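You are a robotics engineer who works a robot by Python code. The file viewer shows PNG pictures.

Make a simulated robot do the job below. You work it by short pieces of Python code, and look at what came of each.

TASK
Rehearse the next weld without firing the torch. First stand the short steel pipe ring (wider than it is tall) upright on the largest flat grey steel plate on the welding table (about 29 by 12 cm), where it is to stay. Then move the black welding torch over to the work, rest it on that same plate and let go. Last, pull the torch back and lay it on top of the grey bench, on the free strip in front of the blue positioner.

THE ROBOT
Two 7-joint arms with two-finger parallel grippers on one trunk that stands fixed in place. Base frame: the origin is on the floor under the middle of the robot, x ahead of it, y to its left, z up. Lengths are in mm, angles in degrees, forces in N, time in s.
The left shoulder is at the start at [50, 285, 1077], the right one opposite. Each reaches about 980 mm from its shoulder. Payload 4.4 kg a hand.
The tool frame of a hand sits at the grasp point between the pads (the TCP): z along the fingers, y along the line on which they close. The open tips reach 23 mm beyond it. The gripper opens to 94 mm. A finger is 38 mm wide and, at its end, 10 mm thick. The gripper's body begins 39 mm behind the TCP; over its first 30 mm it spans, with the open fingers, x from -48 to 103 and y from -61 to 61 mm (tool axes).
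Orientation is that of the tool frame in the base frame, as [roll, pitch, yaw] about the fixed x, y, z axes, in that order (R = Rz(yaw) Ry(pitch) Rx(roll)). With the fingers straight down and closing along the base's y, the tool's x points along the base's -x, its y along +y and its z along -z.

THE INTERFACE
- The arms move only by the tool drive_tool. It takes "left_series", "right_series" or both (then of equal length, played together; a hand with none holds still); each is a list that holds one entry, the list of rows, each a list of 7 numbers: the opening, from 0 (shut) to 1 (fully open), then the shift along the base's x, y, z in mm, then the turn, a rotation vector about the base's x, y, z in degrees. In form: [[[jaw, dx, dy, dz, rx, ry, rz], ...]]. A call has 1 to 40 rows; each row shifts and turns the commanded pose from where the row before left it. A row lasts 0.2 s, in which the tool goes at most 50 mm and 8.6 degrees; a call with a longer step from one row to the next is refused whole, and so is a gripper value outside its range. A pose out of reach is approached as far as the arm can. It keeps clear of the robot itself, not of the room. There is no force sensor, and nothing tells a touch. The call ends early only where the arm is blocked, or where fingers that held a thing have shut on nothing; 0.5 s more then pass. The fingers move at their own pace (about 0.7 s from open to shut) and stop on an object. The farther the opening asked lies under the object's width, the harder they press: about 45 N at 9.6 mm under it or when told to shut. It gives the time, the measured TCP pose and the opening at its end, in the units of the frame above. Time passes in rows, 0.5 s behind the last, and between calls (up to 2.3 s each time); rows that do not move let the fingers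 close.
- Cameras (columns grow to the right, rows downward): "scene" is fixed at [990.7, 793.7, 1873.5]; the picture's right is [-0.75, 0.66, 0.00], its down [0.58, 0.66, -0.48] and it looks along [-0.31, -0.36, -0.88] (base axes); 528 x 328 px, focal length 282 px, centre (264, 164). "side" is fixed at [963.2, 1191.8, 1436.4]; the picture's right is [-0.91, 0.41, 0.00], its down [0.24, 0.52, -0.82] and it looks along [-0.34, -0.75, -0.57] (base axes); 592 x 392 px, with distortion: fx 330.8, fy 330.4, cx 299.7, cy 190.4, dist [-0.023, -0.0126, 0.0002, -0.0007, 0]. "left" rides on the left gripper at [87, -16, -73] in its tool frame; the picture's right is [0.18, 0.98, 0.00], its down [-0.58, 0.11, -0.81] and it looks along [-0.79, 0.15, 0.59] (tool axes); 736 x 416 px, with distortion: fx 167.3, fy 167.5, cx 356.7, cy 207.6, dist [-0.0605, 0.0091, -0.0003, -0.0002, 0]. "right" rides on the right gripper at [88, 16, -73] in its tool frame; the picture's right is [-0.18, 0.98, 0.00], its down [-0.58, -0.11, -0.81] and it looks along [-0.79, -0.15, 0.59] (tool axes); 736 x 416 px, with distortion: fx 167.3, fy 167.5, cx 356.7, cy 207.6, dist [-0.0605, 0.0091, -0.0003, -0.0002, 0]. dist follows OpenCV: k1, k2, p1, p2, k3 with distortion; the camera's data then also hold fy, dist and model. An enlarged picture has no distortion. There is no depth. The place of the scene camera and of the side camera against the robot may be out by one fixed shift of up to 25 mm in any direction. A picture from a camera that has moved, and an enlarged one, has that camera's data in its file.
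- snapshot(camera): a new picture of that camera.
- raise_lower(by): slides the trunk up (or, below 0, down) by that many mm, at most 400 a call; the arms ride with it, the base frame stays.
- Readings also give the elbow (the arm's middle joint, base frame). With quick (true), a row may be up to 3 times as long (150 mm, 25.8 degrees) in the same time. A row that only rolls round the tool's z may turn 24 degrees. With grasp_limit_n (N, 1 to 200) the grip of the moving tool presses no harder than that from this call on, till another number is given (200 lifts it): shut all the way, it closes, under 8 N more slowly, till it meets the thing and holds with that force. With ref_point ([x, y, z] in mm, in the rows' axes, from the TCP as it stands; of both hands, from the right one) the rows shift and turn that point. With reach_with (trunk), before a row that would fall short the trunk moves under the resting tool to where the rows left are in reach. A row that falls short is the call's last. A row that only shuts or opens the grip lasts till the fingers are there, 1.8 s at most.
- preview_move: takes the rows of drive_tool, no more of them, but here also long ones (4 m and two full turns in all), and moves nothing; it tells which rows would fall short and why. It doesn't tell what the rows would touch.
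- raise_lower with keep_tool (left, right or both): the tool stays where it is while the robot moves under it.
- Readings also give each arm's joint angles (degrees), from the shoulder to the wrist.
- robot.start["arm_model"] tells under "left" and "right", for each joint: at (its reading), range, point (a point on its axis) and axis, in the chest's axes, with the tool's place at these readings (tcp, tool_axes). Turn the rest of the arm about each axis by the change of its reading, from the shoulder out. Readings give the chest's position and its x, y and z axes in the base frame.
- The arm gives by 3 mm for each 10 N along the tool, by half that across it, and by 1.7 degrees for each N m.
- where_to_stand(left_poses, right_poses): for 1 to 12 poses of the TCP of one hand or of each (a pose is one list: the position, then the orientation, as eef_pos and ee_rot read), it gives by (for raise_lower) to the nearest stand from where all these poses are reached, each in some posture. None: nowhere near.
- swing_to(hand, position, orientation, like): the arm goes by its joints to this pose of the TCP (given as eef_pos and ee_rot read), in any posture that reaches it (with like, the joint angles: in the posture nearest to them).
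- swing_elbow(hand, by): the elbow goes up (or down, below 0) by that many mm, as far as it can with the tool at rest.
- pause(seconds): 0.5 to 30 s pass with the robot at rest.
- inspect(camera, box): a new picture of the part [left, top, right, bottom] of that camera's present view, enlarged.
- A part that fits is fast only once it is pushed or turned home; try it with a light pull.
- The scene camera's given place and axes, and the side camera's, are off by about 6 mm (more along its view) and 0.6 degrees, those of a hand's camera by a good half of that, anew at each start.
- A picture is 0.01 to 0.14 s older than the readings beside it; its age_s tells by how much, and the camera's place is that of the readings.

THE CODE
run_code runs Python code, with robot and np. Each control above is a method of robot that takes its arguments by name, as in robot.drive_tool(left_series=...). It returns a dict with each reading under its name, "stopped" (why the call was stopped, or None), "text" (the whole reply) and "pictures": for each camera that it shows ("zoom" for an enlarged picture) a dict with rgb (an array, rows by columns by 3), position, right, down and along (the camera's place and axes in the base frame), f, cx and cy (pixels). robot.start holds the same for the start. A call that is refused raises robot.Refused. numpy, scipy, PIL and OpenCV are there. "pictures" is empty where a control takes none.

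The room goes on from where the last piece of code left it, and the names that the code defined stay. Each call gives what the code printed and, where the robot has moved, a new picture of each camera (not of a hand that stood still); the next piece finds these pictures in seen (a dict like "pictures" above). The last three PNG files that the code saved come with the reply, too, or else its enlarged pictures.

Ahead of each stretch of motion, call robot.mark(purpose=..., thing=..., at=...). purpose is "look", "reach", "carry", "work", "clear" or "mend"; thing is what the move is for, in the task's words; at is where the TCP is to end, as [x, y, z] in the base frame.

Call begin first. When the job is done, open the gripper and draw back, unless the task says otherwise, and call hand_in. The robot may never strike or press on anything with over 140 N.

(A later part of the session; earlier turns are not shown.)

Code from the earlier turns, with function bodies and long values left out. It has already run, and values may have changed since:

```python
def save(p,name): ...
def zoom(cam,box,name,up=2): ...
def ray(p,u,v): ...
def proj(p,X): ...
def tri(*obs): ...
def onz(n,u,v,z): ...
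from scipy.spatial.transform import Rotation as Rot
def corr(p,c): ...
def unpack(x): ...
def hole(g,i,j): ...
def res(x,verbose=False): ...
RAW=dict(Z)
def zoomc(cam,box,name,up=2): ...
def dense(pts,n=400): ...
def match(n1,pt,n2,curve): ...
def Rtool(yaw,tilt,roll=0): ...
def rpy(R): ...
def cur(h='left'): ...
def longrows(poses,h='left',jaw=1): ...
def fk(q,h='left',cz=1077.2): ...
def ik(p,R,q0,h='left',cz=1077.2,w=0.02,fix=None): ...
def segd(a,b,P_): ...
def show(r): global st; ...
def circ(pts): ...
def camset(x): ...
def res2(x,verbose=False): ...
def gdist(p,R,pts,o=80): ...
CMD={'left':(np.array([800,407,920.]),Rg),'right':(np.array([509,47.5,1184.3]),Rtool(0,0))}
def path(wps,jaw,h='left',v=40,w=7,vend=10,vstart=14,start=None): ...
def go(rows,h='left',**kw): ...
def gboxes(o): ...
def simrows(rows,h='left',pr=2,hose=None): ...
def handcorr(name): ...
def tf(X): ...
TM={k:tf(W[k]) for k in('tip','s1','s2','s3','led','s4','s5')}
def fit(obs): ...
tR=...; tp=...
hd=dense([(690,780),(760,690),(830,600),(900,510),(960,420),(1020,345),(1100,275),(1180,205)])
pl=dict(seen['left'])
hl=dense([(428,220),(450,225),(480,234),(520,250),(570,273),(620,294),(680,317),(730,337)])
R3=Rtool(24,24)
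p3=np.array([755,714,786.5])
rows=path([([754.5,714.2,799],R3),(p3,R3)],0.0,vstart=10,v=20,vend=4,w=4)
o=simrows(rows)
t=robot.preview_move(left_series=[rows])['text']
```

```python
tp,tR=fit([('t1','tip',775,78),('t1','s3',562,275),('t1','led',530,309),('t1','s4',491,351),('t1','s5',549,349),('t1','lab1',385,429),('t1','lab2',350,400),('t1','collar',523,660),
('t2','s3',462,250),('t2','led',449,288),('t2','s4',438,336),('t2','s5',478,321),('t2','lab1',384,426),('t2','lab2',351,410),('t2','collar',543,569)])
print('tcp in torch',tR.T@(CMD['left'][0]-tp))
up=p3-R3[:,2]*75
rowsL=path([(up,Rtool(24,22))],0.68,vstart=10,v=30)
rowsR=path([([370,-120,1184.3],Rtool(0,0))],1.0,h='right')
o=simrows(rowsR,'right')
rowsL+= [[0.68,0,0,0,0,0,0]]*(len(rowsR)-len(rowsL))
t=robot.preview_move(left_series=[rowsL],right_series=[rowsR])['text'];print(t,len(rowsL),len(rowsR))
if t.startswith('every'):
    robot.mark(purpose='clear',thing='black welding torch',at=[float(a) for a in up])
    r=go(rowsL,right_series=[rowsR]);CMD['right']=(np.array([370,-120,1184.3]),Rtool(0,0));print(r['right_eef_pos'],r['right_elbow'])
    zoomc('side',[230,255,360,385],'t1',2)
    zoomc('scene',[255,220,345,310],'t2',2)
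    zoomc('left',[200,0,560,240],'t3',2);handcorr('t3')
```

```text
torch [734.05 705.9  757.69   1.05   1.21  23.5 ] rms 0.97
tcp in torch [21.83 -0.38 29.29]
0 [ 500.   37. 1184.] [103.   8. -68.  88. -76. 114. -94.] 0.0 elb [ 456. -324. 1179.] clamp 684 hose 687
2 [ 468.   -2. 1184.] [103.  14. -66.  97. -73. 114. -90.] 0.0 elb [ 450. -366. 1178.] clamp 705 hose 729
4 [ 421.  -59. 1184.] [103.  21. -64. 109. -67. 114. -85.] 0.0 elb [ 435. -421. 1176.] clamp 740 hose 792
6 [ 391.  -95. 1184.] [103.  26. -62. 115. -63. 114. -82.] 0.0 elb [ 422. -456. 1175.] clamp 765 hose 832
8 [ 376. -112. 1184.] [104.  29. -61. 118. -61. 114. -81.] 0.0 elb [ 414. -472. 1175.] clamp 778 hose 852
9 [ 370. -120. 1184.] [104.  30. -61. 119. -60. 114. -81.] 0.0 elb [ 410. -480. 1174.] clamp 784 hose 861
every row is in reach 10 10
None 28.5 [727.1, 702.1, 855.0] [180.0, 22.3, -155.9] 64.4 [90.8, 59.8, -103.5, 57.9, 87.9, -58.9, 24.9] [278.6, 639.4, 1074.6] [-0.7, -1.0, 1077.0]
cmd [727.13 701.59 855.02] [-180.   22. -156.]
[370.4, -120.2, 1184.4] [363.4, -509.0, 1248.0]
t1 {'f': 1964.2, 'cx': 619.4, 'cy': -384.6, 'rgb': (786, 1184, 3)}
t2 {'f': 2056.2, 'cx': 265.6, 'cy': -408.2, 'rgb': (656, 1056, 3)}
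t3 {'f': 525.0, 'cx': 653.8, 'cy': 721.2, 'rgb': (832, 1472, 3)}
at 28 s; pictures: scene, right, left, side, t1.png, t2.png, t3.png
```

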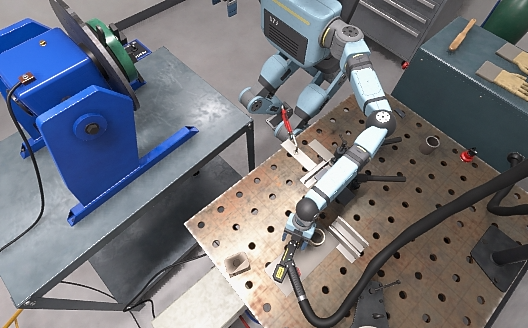

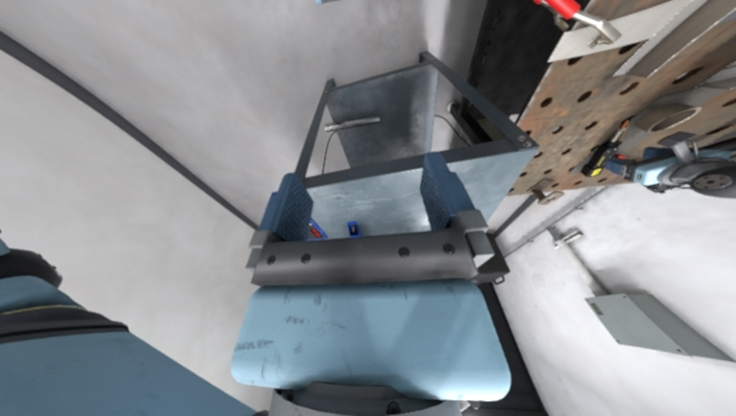

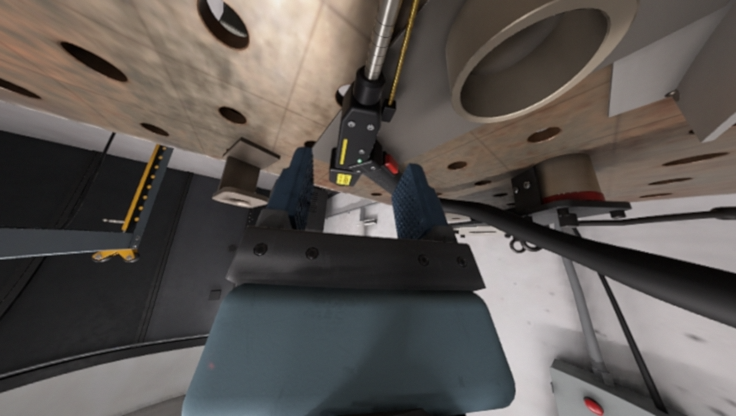

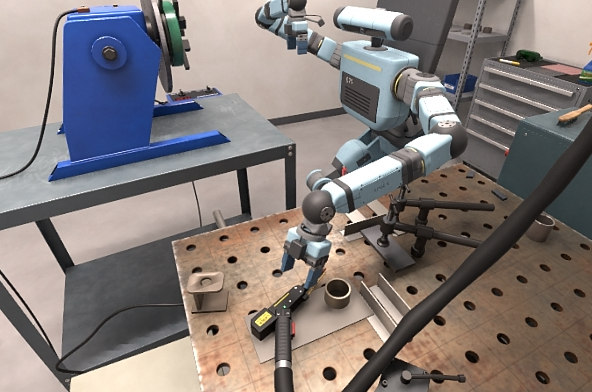

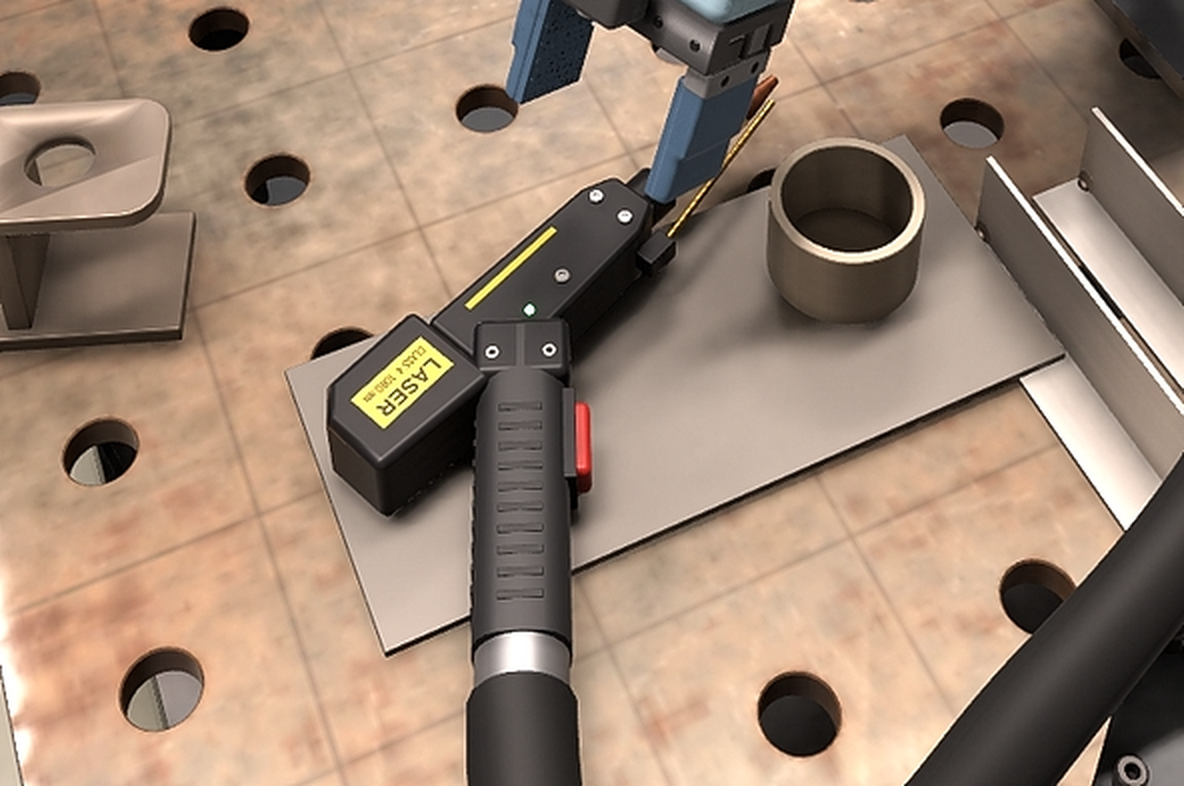

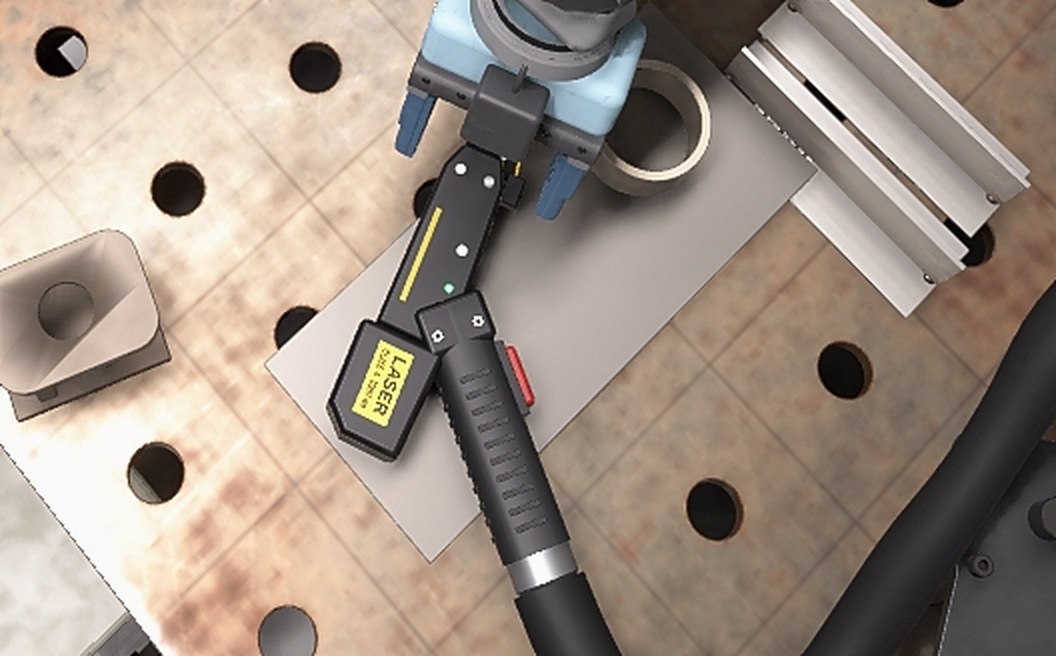

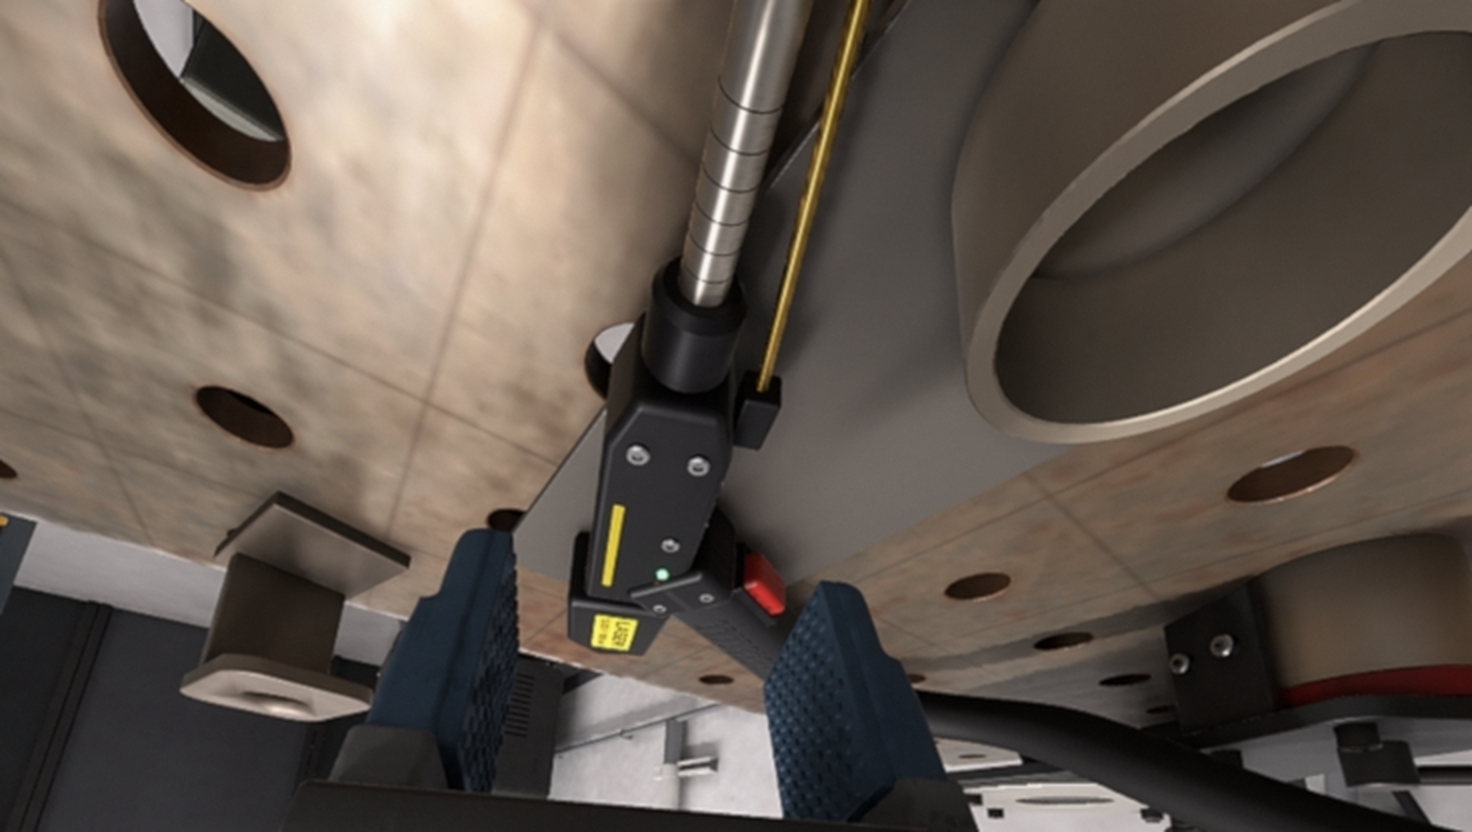

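```python
tp,tR=fit([('t1','tip',775,78),('t1','s1',596,196),('t1','s2',625,216),('t1','s3',562,275),('t1','led',530,309),('t1','s4',491,351),('t1','s5',549,349),('t1','lab1',385,429),('t1','lab2',350,400),
('t2','s1',460,169),('t2','s2',489,181),('t2','s3',462,250),('t2','led',449,288),('t2','s4',438,336),('t2','s5',478,321),('t2','lab1',384,426),('t2','lab2',351,410),
('t3','s1',638,455),('t3','s2',699,466),('t3','s3',671,546),('t3','led',662,574),('t3','s4',659,609),('t3','s5',707,598)])
p4=tp+tR@[22.3,1.2,30];print(p4)
R4=Rtool(23.7,21)
p4[2]=max(p4[2],786.8)
rows=path([(p4-R4[:,2]*25,R4),(p4,R4)],0.63,vend=7)
t=robot.preview_move(left_series=[rows])['text'];print(t)
if t.startswith('every') and np.linalg.norm(p4-p3)<4:
    robot.mark(purpose='reach',thing='black welding torch',at=[float(a) for a in p4])
    r=go(rows+[[0.,0,0,0,0,0,0]])
    zoomc('side',[245,265,335,355],'t1',2)
    zoomc('left',[200,0,560,240],'t3',2);handcorr('t3')
```

```text
torch [733.36 706.01 756.7    1.57   1.13  23.44] rms 0.78
[754.21 715.46 786.28]
every row is in reach
None 30.7 [754.9, 714.4, 787.8] [-179.9, 21.1, -156.3] 36.0 [82.8, 51.7, -102.0, 42.1, 94.6, -54.4, 15.6] [324.2, 600.5, 1038.5] [0.8, -0.0, 1076.7]
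cmd [754.21 715.46 786.8 ] [-180.    21.  -156.3]
t1 {'f': 2848.6, 'cx': 675.6, 'cy': -644.2, 'rgb': (786, 1184, 3)}
t3 {'f': 525.0, 'cx': 653.8, 'cy': 721.2, 'rgb': (832, 1472, 3)}
at 31 s; pictures: scene, left, side, t1.png, t3.png
```

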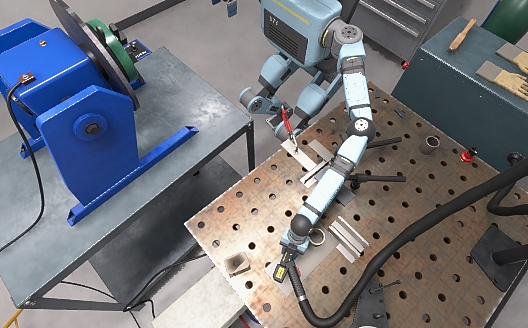

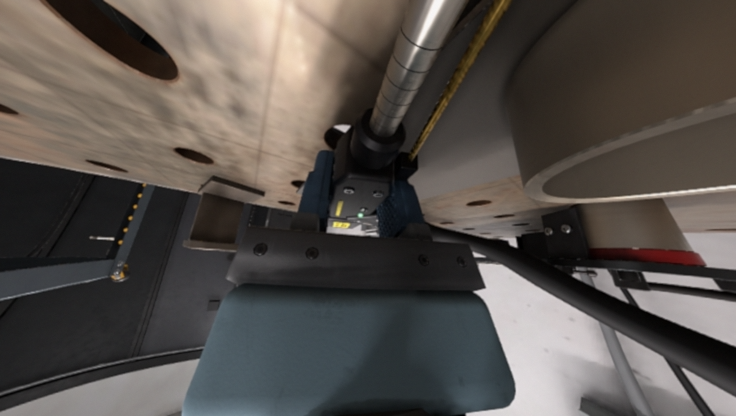

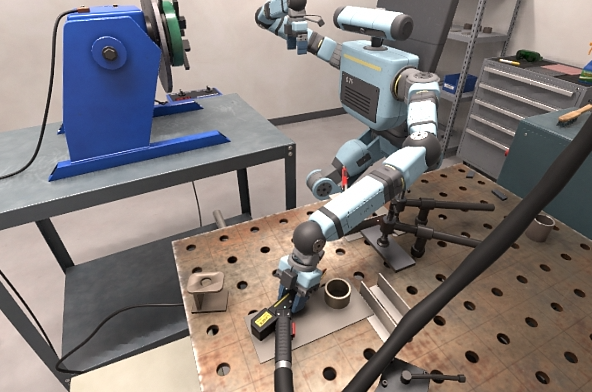

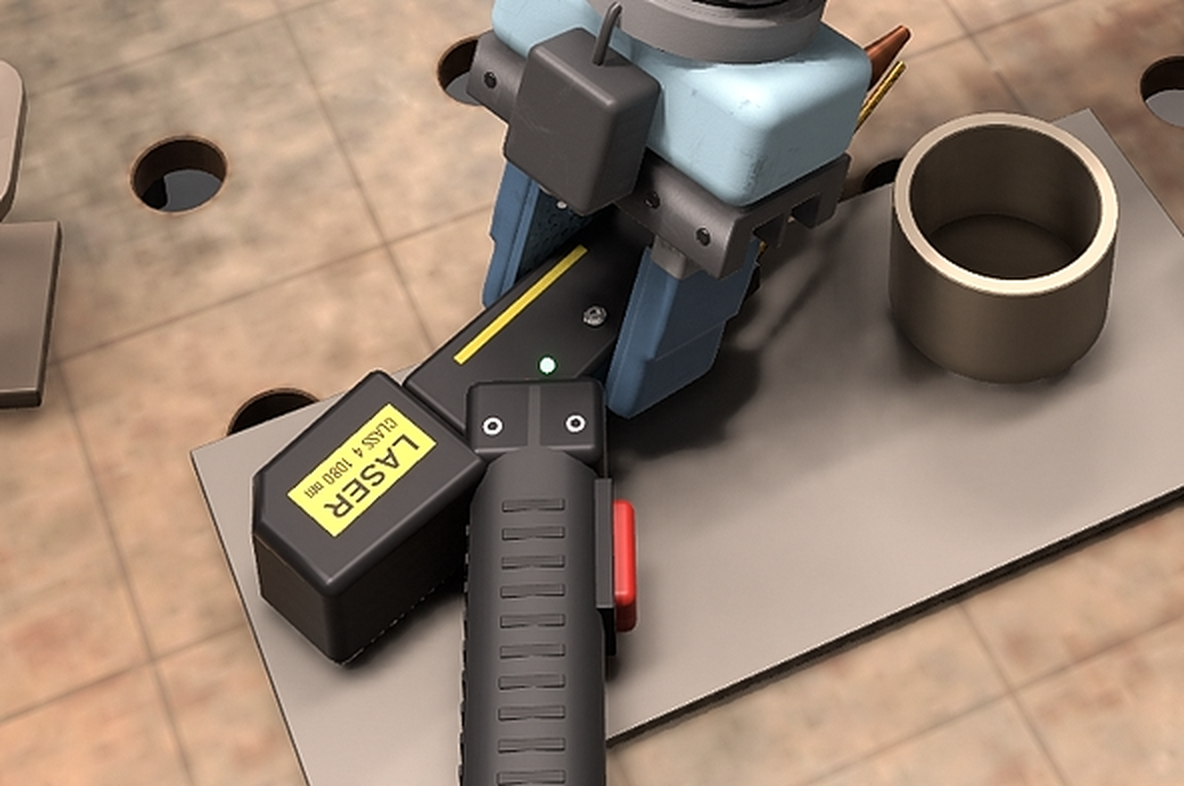

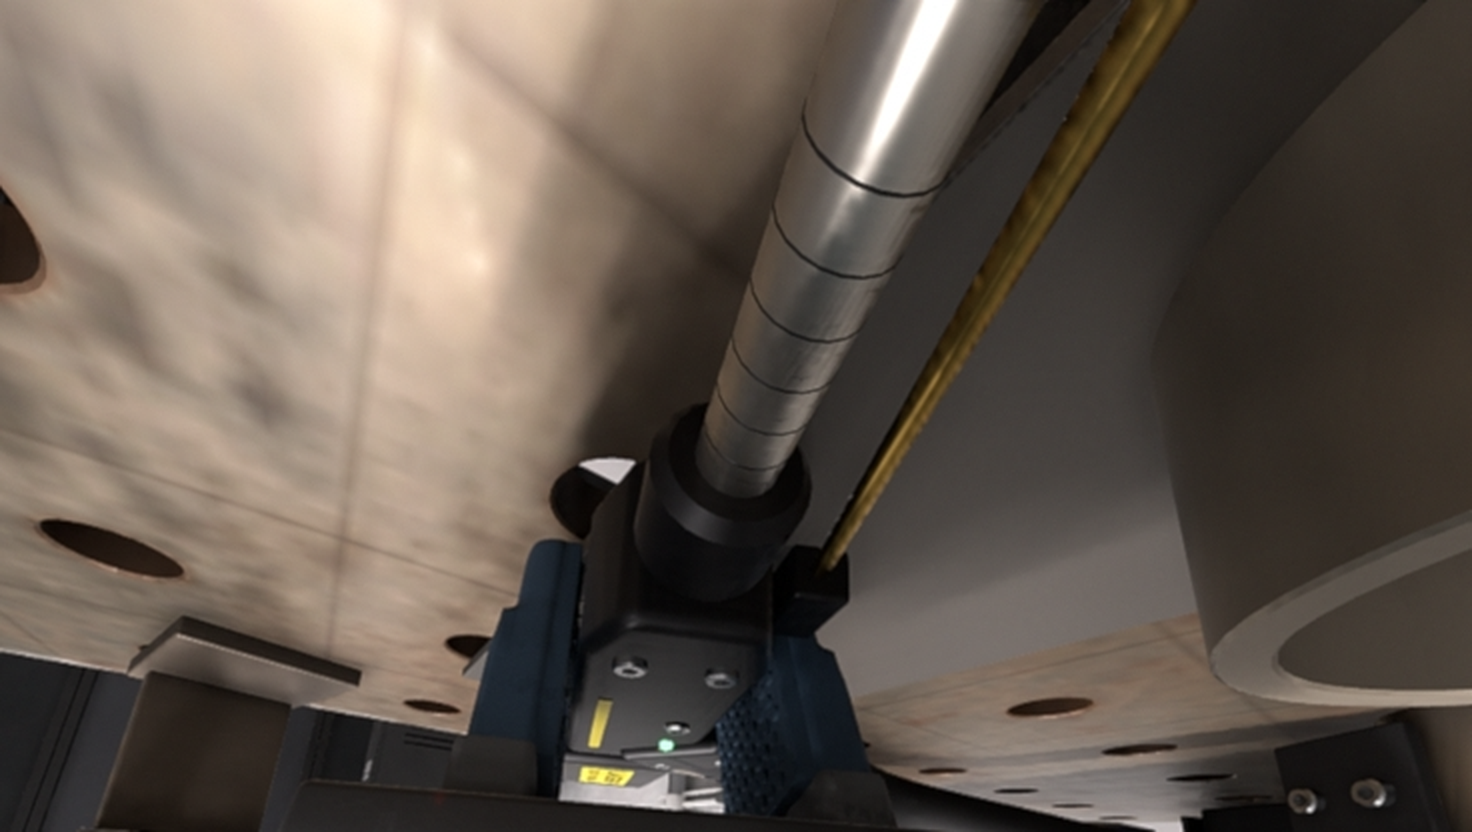

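```python
wp1=[(p4+[0,-2,30],Rtool(23.7,22.5)),([738,670,905],Rtool(24,24)),([700,555,995],Rtool(27,24)),([672,400,1022],Rtool(35,24))]
wp2=[([652,200,1022],Rtool(48,24)),([645,45,1012],Rtool(57,24)),([645,35,982],Rtool(57,24))]
rows=path(wp1+wp2,0.0,vstart=7,v=36)
o=simrows(rows,pr=3)
t=robot.preview_move(left_series=[rows])['text'];print(t)
if t.startswith('every'):
    robot.mark(purpose='carry',thing='black welding torch',at=[645,35,982])
    r=go(path(wp1,0.0,vstart=7,v=34))
    zoomc('side',[150,0,592,392],'t1',2)
    zoomc('scene',[190,60,528,300],'t2',2)
    zoomc('left',[200,0,560,240],'t3',2);handcorr('t3')
```

```text
0 [754. 715. 794.] [  84.   52. -102.   43.   94.  -55.   16.] 0.0 elb [ 322.  604. 1042.] clamp 91 hose -15
3 [750. 701. 856.] [  90.   56. -103.   52.   90.  -58.   22.] 0.0 elb [ 301.  623. 1073.] clamp 128 hose 28
6 [726. 638. 941.] [ 100.   61. -104.   69.   82.  -67.   36.] 0.0 elb [ 268.  643. 1109.] clamp 177 hose 129
9 [699. 550. 997.] [ 106.   62. -103.   83.   79.  -76.   50.] 0.0 elb [ 260.  645. 1131.] clamp 212 hose 207
12 [ 679.  447. 1019.] [ 108.   57. -103.   93.   78.  -83.   69.] 0.0 elb [ 286.  626. 1149.] clamp 232 hose 262
15 [ 665.  340. 1022.] [ 108.   48. -102.   97.   78.  -89.   87.] 0.0 elb [ 332.  584. 1166.] clamp 235 hose 329
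18 [ 654.  233. 1022.] [ 108.   36. -101.   97.   81.  -94.  104.] 0.0 elb [ 385.  518. 1180.] clamp 250 hose 412
21 [ 647.  115. 1020.] [ 107.   22. -100.   90.   84.  -98.  118.] 0.0 elb [ 432.  423. 1187.] clamp 282 hose 512
24 [ 645.   45. 1012.] [ 105.   13.  -99.   84.   86. -100.  125.] 0.0 elb [ 450.  357. 1183.] clamp 305 hose 572
27 [645.  35. 982.] [ 103.   11. -101.   83.   85.  -98.  127.] 0.0 elb [ 456.  348. 1168.] clamp 302 hose 571
every row is in reach
None 35.6 [672.2, 400.3, 1021.8] [-180.0, 23.7, -145.1] 36.0 [109.7, 53.3, -104.2, 95.7, 78.7, -84.8, 76.7] [302.2, 611.6, 1163.1] [1.9, 0.3, 1078.5]
cmd [ 672.  400. 1022.] [ 180.   24. -145.]
t1 {'f': 628.6, 'cx': 567.8, 'cy': 380.8, 'rgb': (786, 1184, 3)}
t2 {'f': 771.2, 'cx': 334.4, 'cy': 284.2, 'rgb': (656, 1056, 3)}
t3 {'f': 525.0, 'cx': 653.8, 'cy': 721.2, 'rgb': (832, 1472, 3)}
at 37 s; pictures: scene, left, side, t1.png, t2.png, t3.png
```

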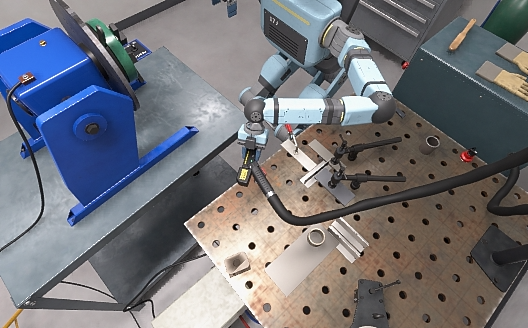

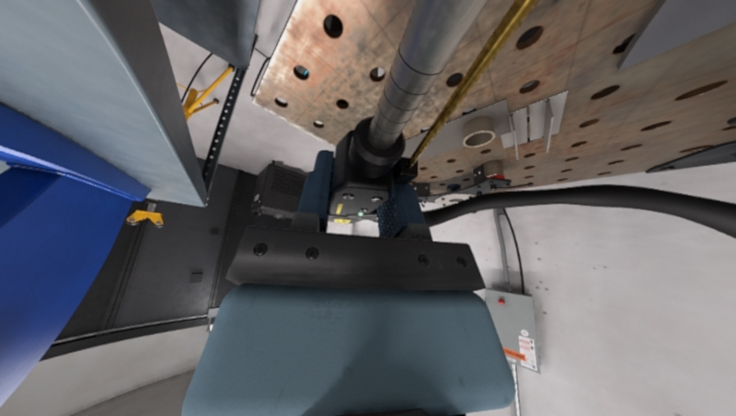

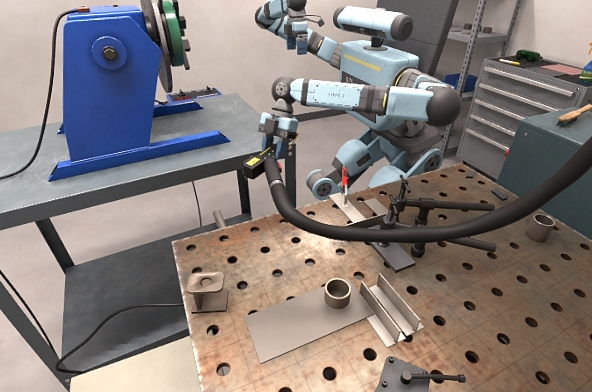

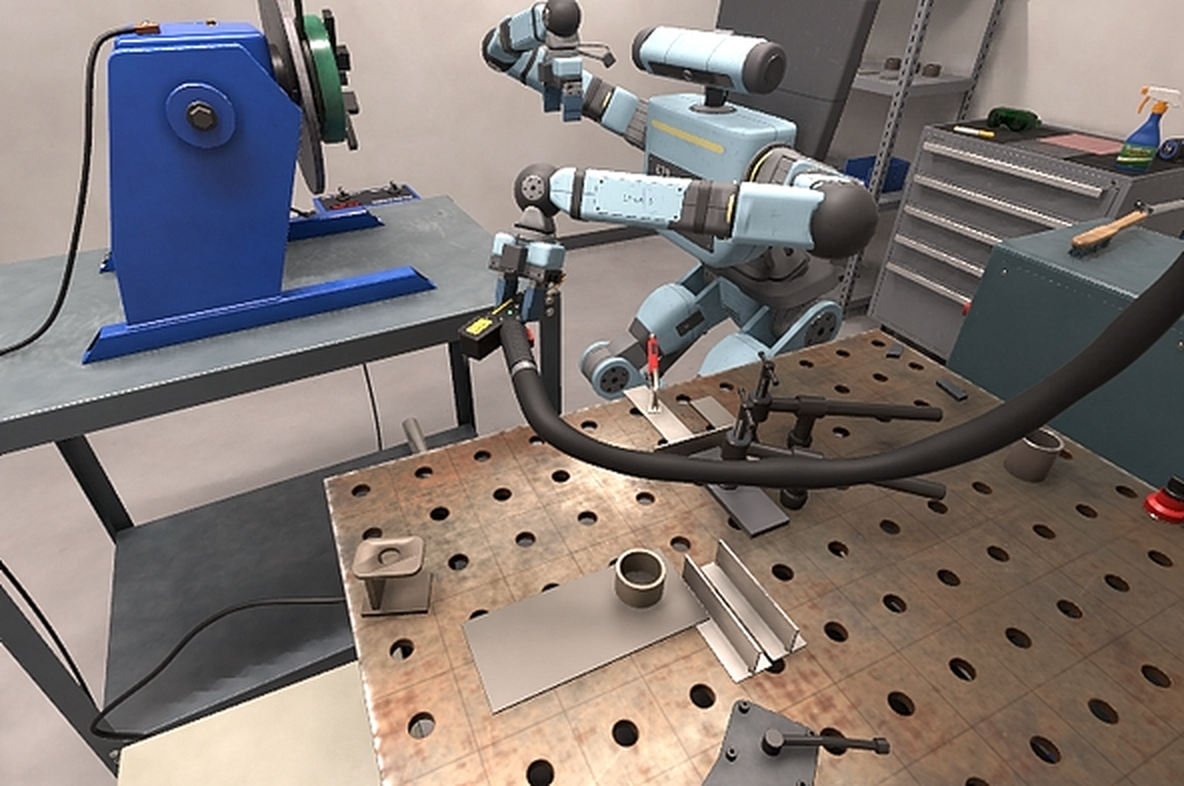

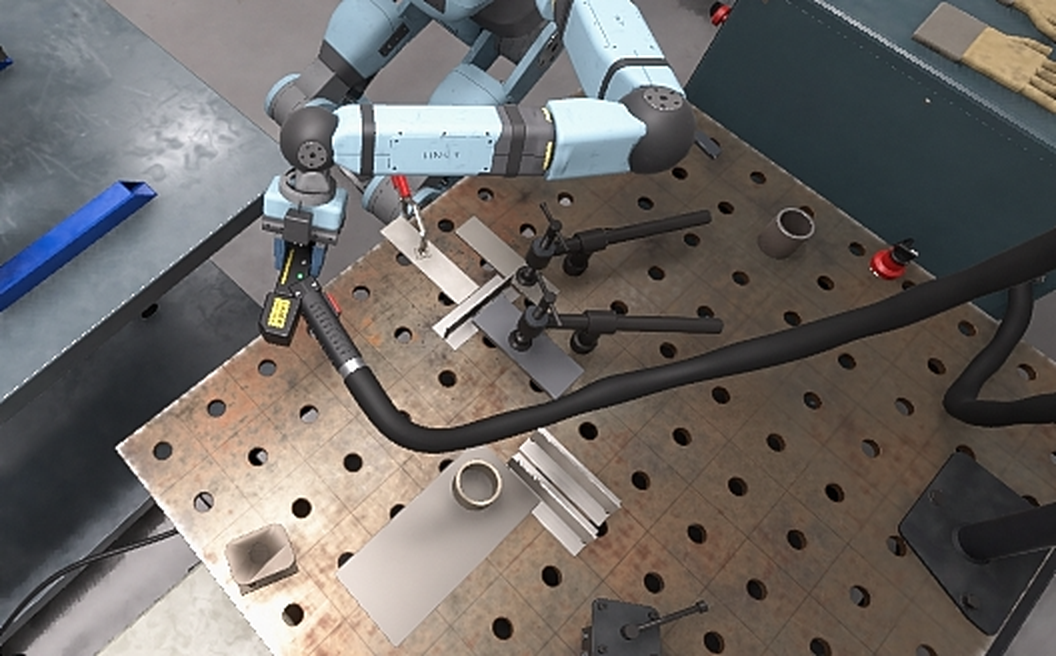

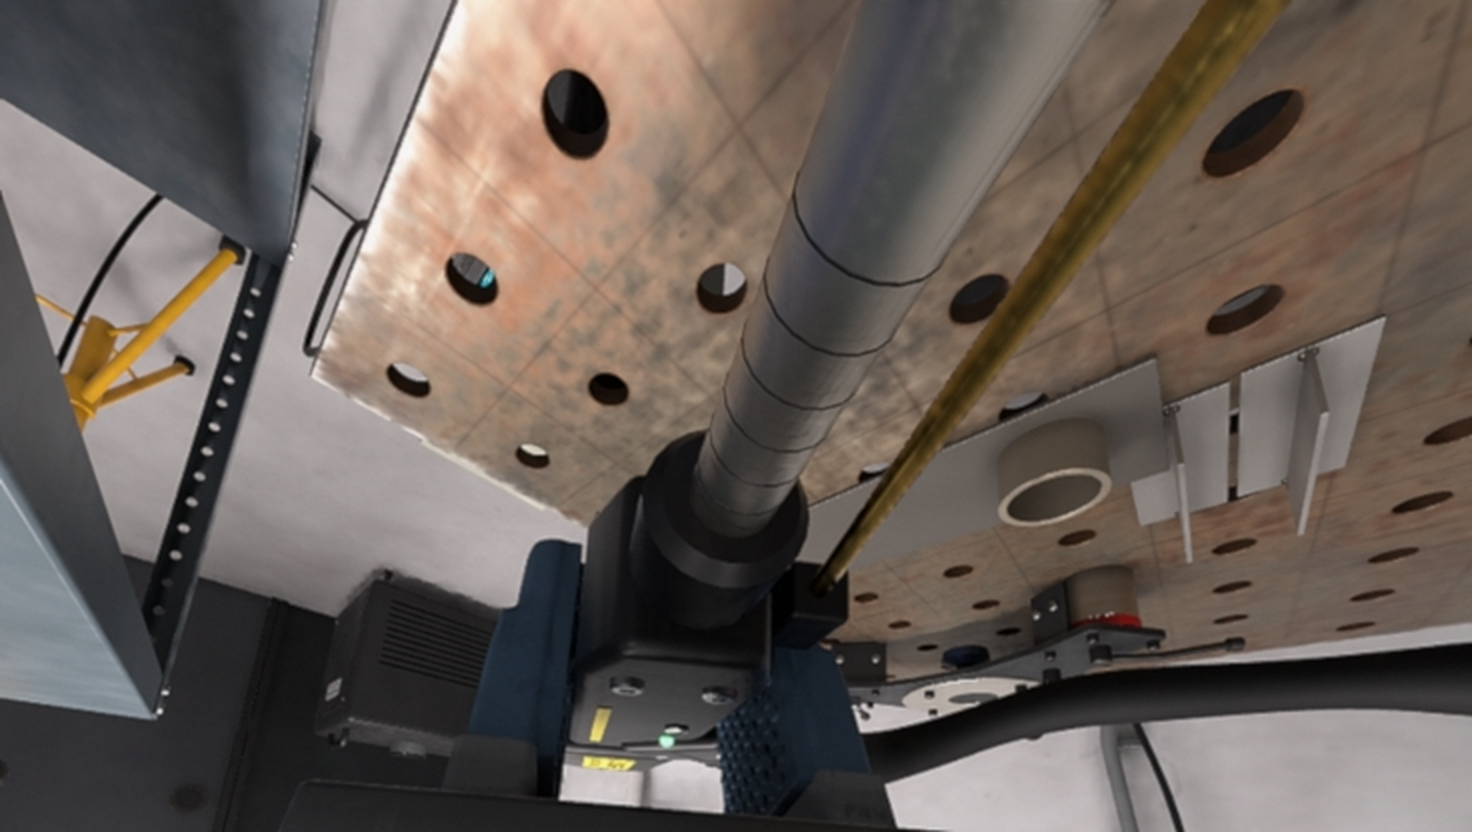

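```python
hd=dense([(523,368),(535,405),(560,435),(620,460),(700,472),(790,474),(870,469),(940,453),(1010,424),(1080,380),(1140,330),(1180,285)])
out=[]
for p_ in[(351,369),(380,408),(410,435),(450,440),(500,428),(560,411),(620,390),(700,367),(780,345),(860,322),(940,298),(1000,280),(1050,255)]:
    m_=match('t2',p_,'t1',hd);print(p_,m_);out.append(m_[0])
```

```text
(351, 369) (array([714.4, 546.4, 957.6]), np.float64(0.0))
(380, 408) (array([729.3, 614.2, 982.8]), np.float64(0.2))
(410, 435) (array([725.1, 662.3, 982.6]), np.float64(0.0))
(450, 440) (array([687.8, 695.8, 963.5]), np.float64(0.8))
(500, 428) (array([621.5, 724. , 941.2]), np.float64(0.6))
(560, 411) (array([543.2, 758.7, 930.9]), np.float64(0.0))
(620, 390) (array([460. , 791.6, 926.8]), np.float64(0.3))
(700, 367) (array([367.7, 840.5, 947.4]), np.float64(0.1))
(780, 345) (array([ 305.2,  886.4, 1003.6]), np.float64(0.2))
(860, 322) (array([ 271.8,  923.3, 1082.9]), np.float64(0.3))
(940, 298) (array([ 262. ,  950.1, 1170.4]), np.float64(0.2))
(1000, 280) (array([ 256. ,  962.1, 1216.4]), np.float64(19.4))
(1050, 255) (array([ 223.7,  964.9, 1222.4]), np.float64(59.0))
at 37 s; pictures: none, as the robot has not moved
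```

```python
r=go(path([([652,190,1022],Rtool(46,24))],0.0,vstart=10,v=34,vend=12))
zoomc('side',[150,0,592,392],'t1',2)
zoomc('scene',[190,60,528,300],'t2',2)
zoomc('left',[200,0,560,240],'t3',2);handcorr('t3')
```

```text
None 39.5 [653.0, 189.8, 1021.8] [-179.6, 23.9, -134.0] 36.0 [108.2, 31.6, -101.5, 95.8, 82.4, -94.0, 108.0] [402.2, 487.0, 1189.2] [1.9, 0.3, 1078.1]
cmd [ 652.  190. 1022.] [-180.   24. -134.]
t1 {'f': 628.6, 'cx': 567.8, 'cy': 380.8, 'rgb': (786, 1184, 3)}
t2 {'f': 771.2, 'cx': 334.4, 'cy': 284.2, 'rgb': (656, 1056, 3)}
t3 {'f': 525.0, 'cx': 653.8, 'cy': 721.2, 'rgb': (832, 1472, 3)}
at 40 s; pictures: scene, left, side, t1.png, t2.png, t3.png
```

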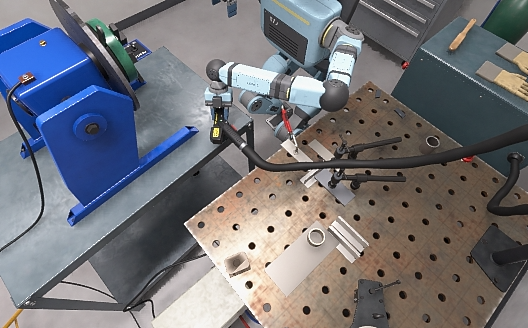

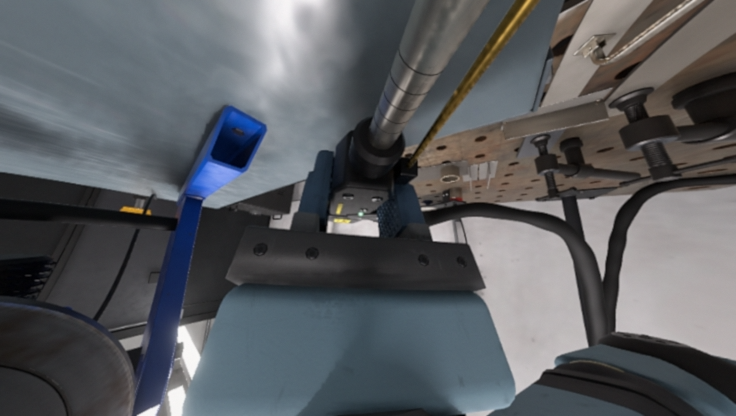

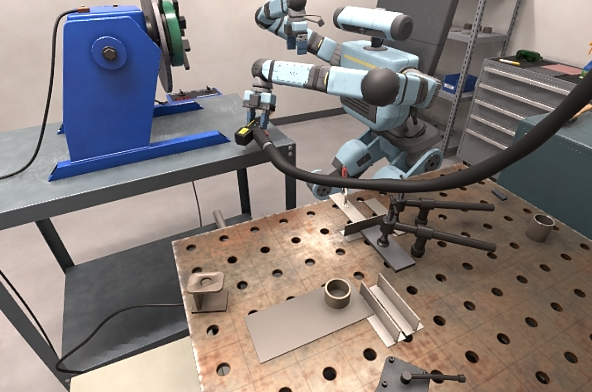

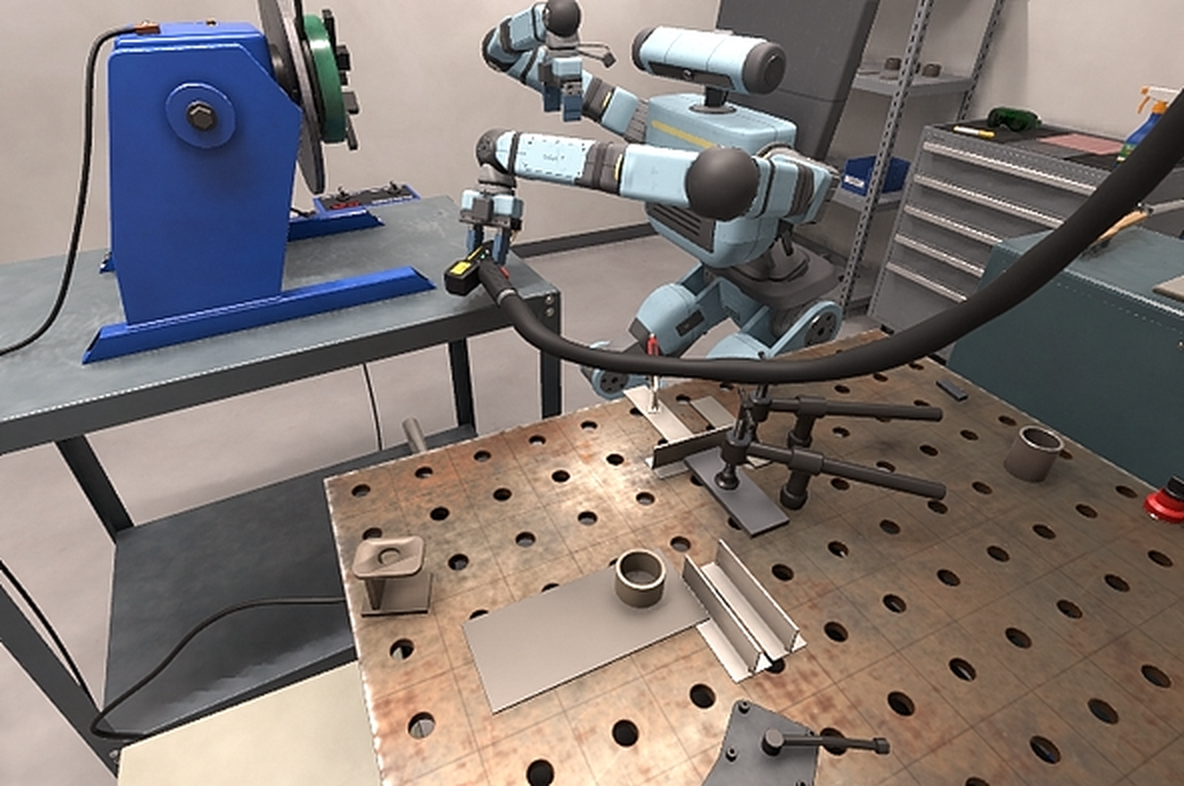

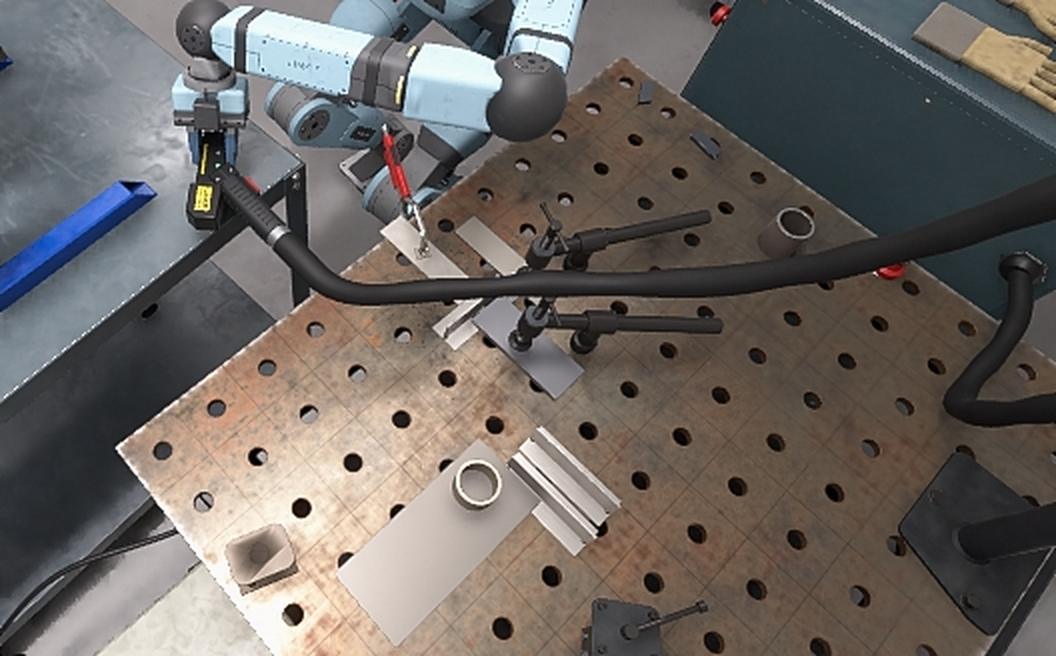

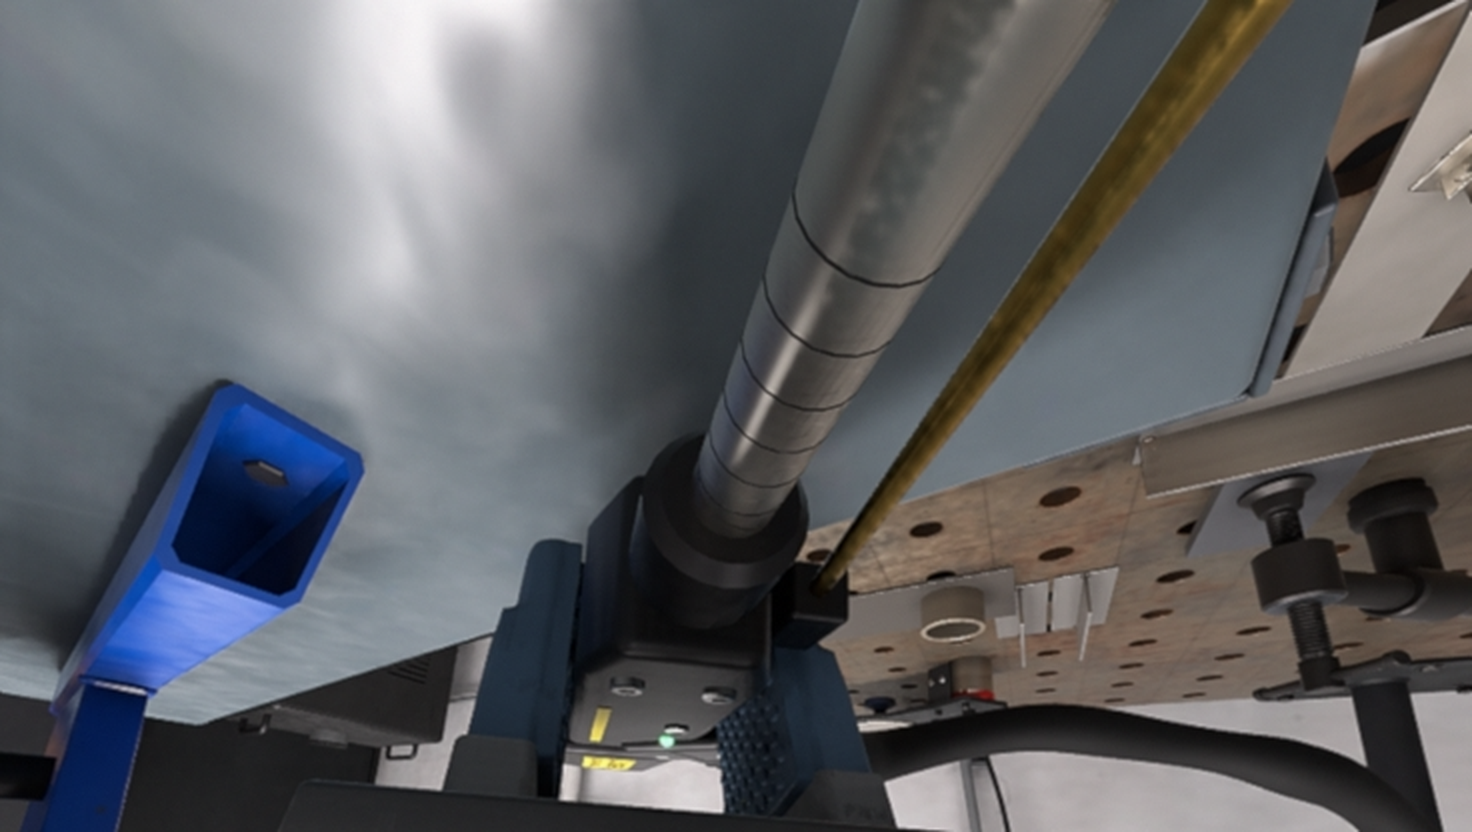

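```python
hd=dense([(505,295),(530,328),(560,348),(620,361),(700,368),(790,372),(870,361),(940,330),(1010,287),(1080,232),(1140,170),(1180,118)])
for p_ in[(320,280),(350,292),(400,292),(450,289),(500,286),(560,283),(620,284),(700,281),(780,272),(860,259),(940,239),(1000,220),(1050,200)]:
    print(p_,match('t2',p_,'t1',hd))
print('foot',onz('t3',228,380,950.5),onz('t3',360,455,950.5),'corner',onz('t3',1250,393,950.5),tri(('t3',1250,393),('sc3',1237,440),('sd3',1078,389),('r1',505,335)),'edge',onz('t3',900,497,950.5),onz('t3',1372,0,950.5))
th=56;pb=np.array([646,42,1000.])
Rz=Rot.from_euler('z',th,degrees=True).as_matrix()
for n,v in[('tip',(-111,0,0)),('rear',(133,-23,0)),('rear',(143,-14,0)),('rear',(143,17,0)),('collar',(154,99,0))]:print(n,pb+Rz@(np.array(v)-[22,0,0]))
rows=path([([647,85,1015],Rtool(53,24)),(pb,Rtool(th,24))],0.0,vstart=10,v=30,vend=8)
t=robot.preview_move(left_series=[rows])['text'];print(t)
if t.startswith('every'):
    r=go(rows)
    zoomc('side',[150,0,592,392],'t1',2)
    zoomc('scene',[130,30,468,270],'t2',2)
    zoomc('left',[200,0,560,240],'t3',2);handcorr('t3')
```

```text
(320, 280) (array([674.1, 440. , 999.6]), np.float64(0.2))
(350, 292) (array([649.9, 471.8, 981.2]), np.float64(0.0))
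(400, 292) (array([592.6, 509.5, 963.7]), np.float64(0.9))
(450, 289) (array([540.4, 550.9, 966.1]), np.float64(0.0))
(500, 286) (array([489.2, 592.9, 970.7]), np.float64(0.4))
(560, 283) (array([429.6, 644.3, 978.7]), np.float64(0.4))
(620, 284) (array([ 385.7,  700.3, 1001. ]), np.float64(0.1))
(700, 281) (array([ 343.4,  768.3, 1052.8]), np.float64(0.4))
(780, 272) (array([ 322.8,  823.6, 1126. ]), np.float64(0.3))
(860, 259) (array([ 311.5,  867.1, 1199.6]), np.float64(0.2))
(940, 239) (array([ 306.7,  898. , 1271.8]), np.float64(0.5))
(1000, 220) (array([ 309.3,  913.8, 1325.2]), np.float64(0.2))
(1050, 200) (array([ 298.1,  919.8, 1348.6]), np.float64(18.8))
foot [743.1 129.6 950.5] [740.7 160.7 950.5] corner [543.4 250.6 950.5] (array([547. , 249.7, 950. ]), [3.5, 1.8, 2.2, 0.9]) edge [612.4 252.5 950.5] [548.9 183.1 950.5]
tip [ 571.63  -68.26 1000.  ]
rear [ 727.14  121.16 1000.  ]
rear [ 725.27  134.48 1000.  ]
rear [ 699.57  151.82 1000.  ]
collar [ 637.74  206.79 1000.  ]
every row is in reach
None 42.5 [644.6, 43.4, 1000.6] [-179.8, 23.7, -124.2] 36.0 [105.1, 12.5, -100.5, 84.3, 85.9, -98.3, 125.0] [450.3, 359.8, 1183.8] [1.8, -0.1, 1078.8]
cmd [ 646.   42. 1000.] [-180.   24. -124.]
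t1 {'f': 628.6, 'cx': 567.8, 'cy': 380.8, 'rgb': (786, 1184, 3)}
t2 {'f': 771.2, 'cx': 432.4, 'cy': 366.2, 'rgb': (656, 1056, 3)}
t3 {'f': 525.0, 'cx': 653.8, 'cy': 721.2, 'rgb': (832, 1472, 3)}
at 43 s; pictures: scene, left, side, t1.png, t2.png, t3.png
```

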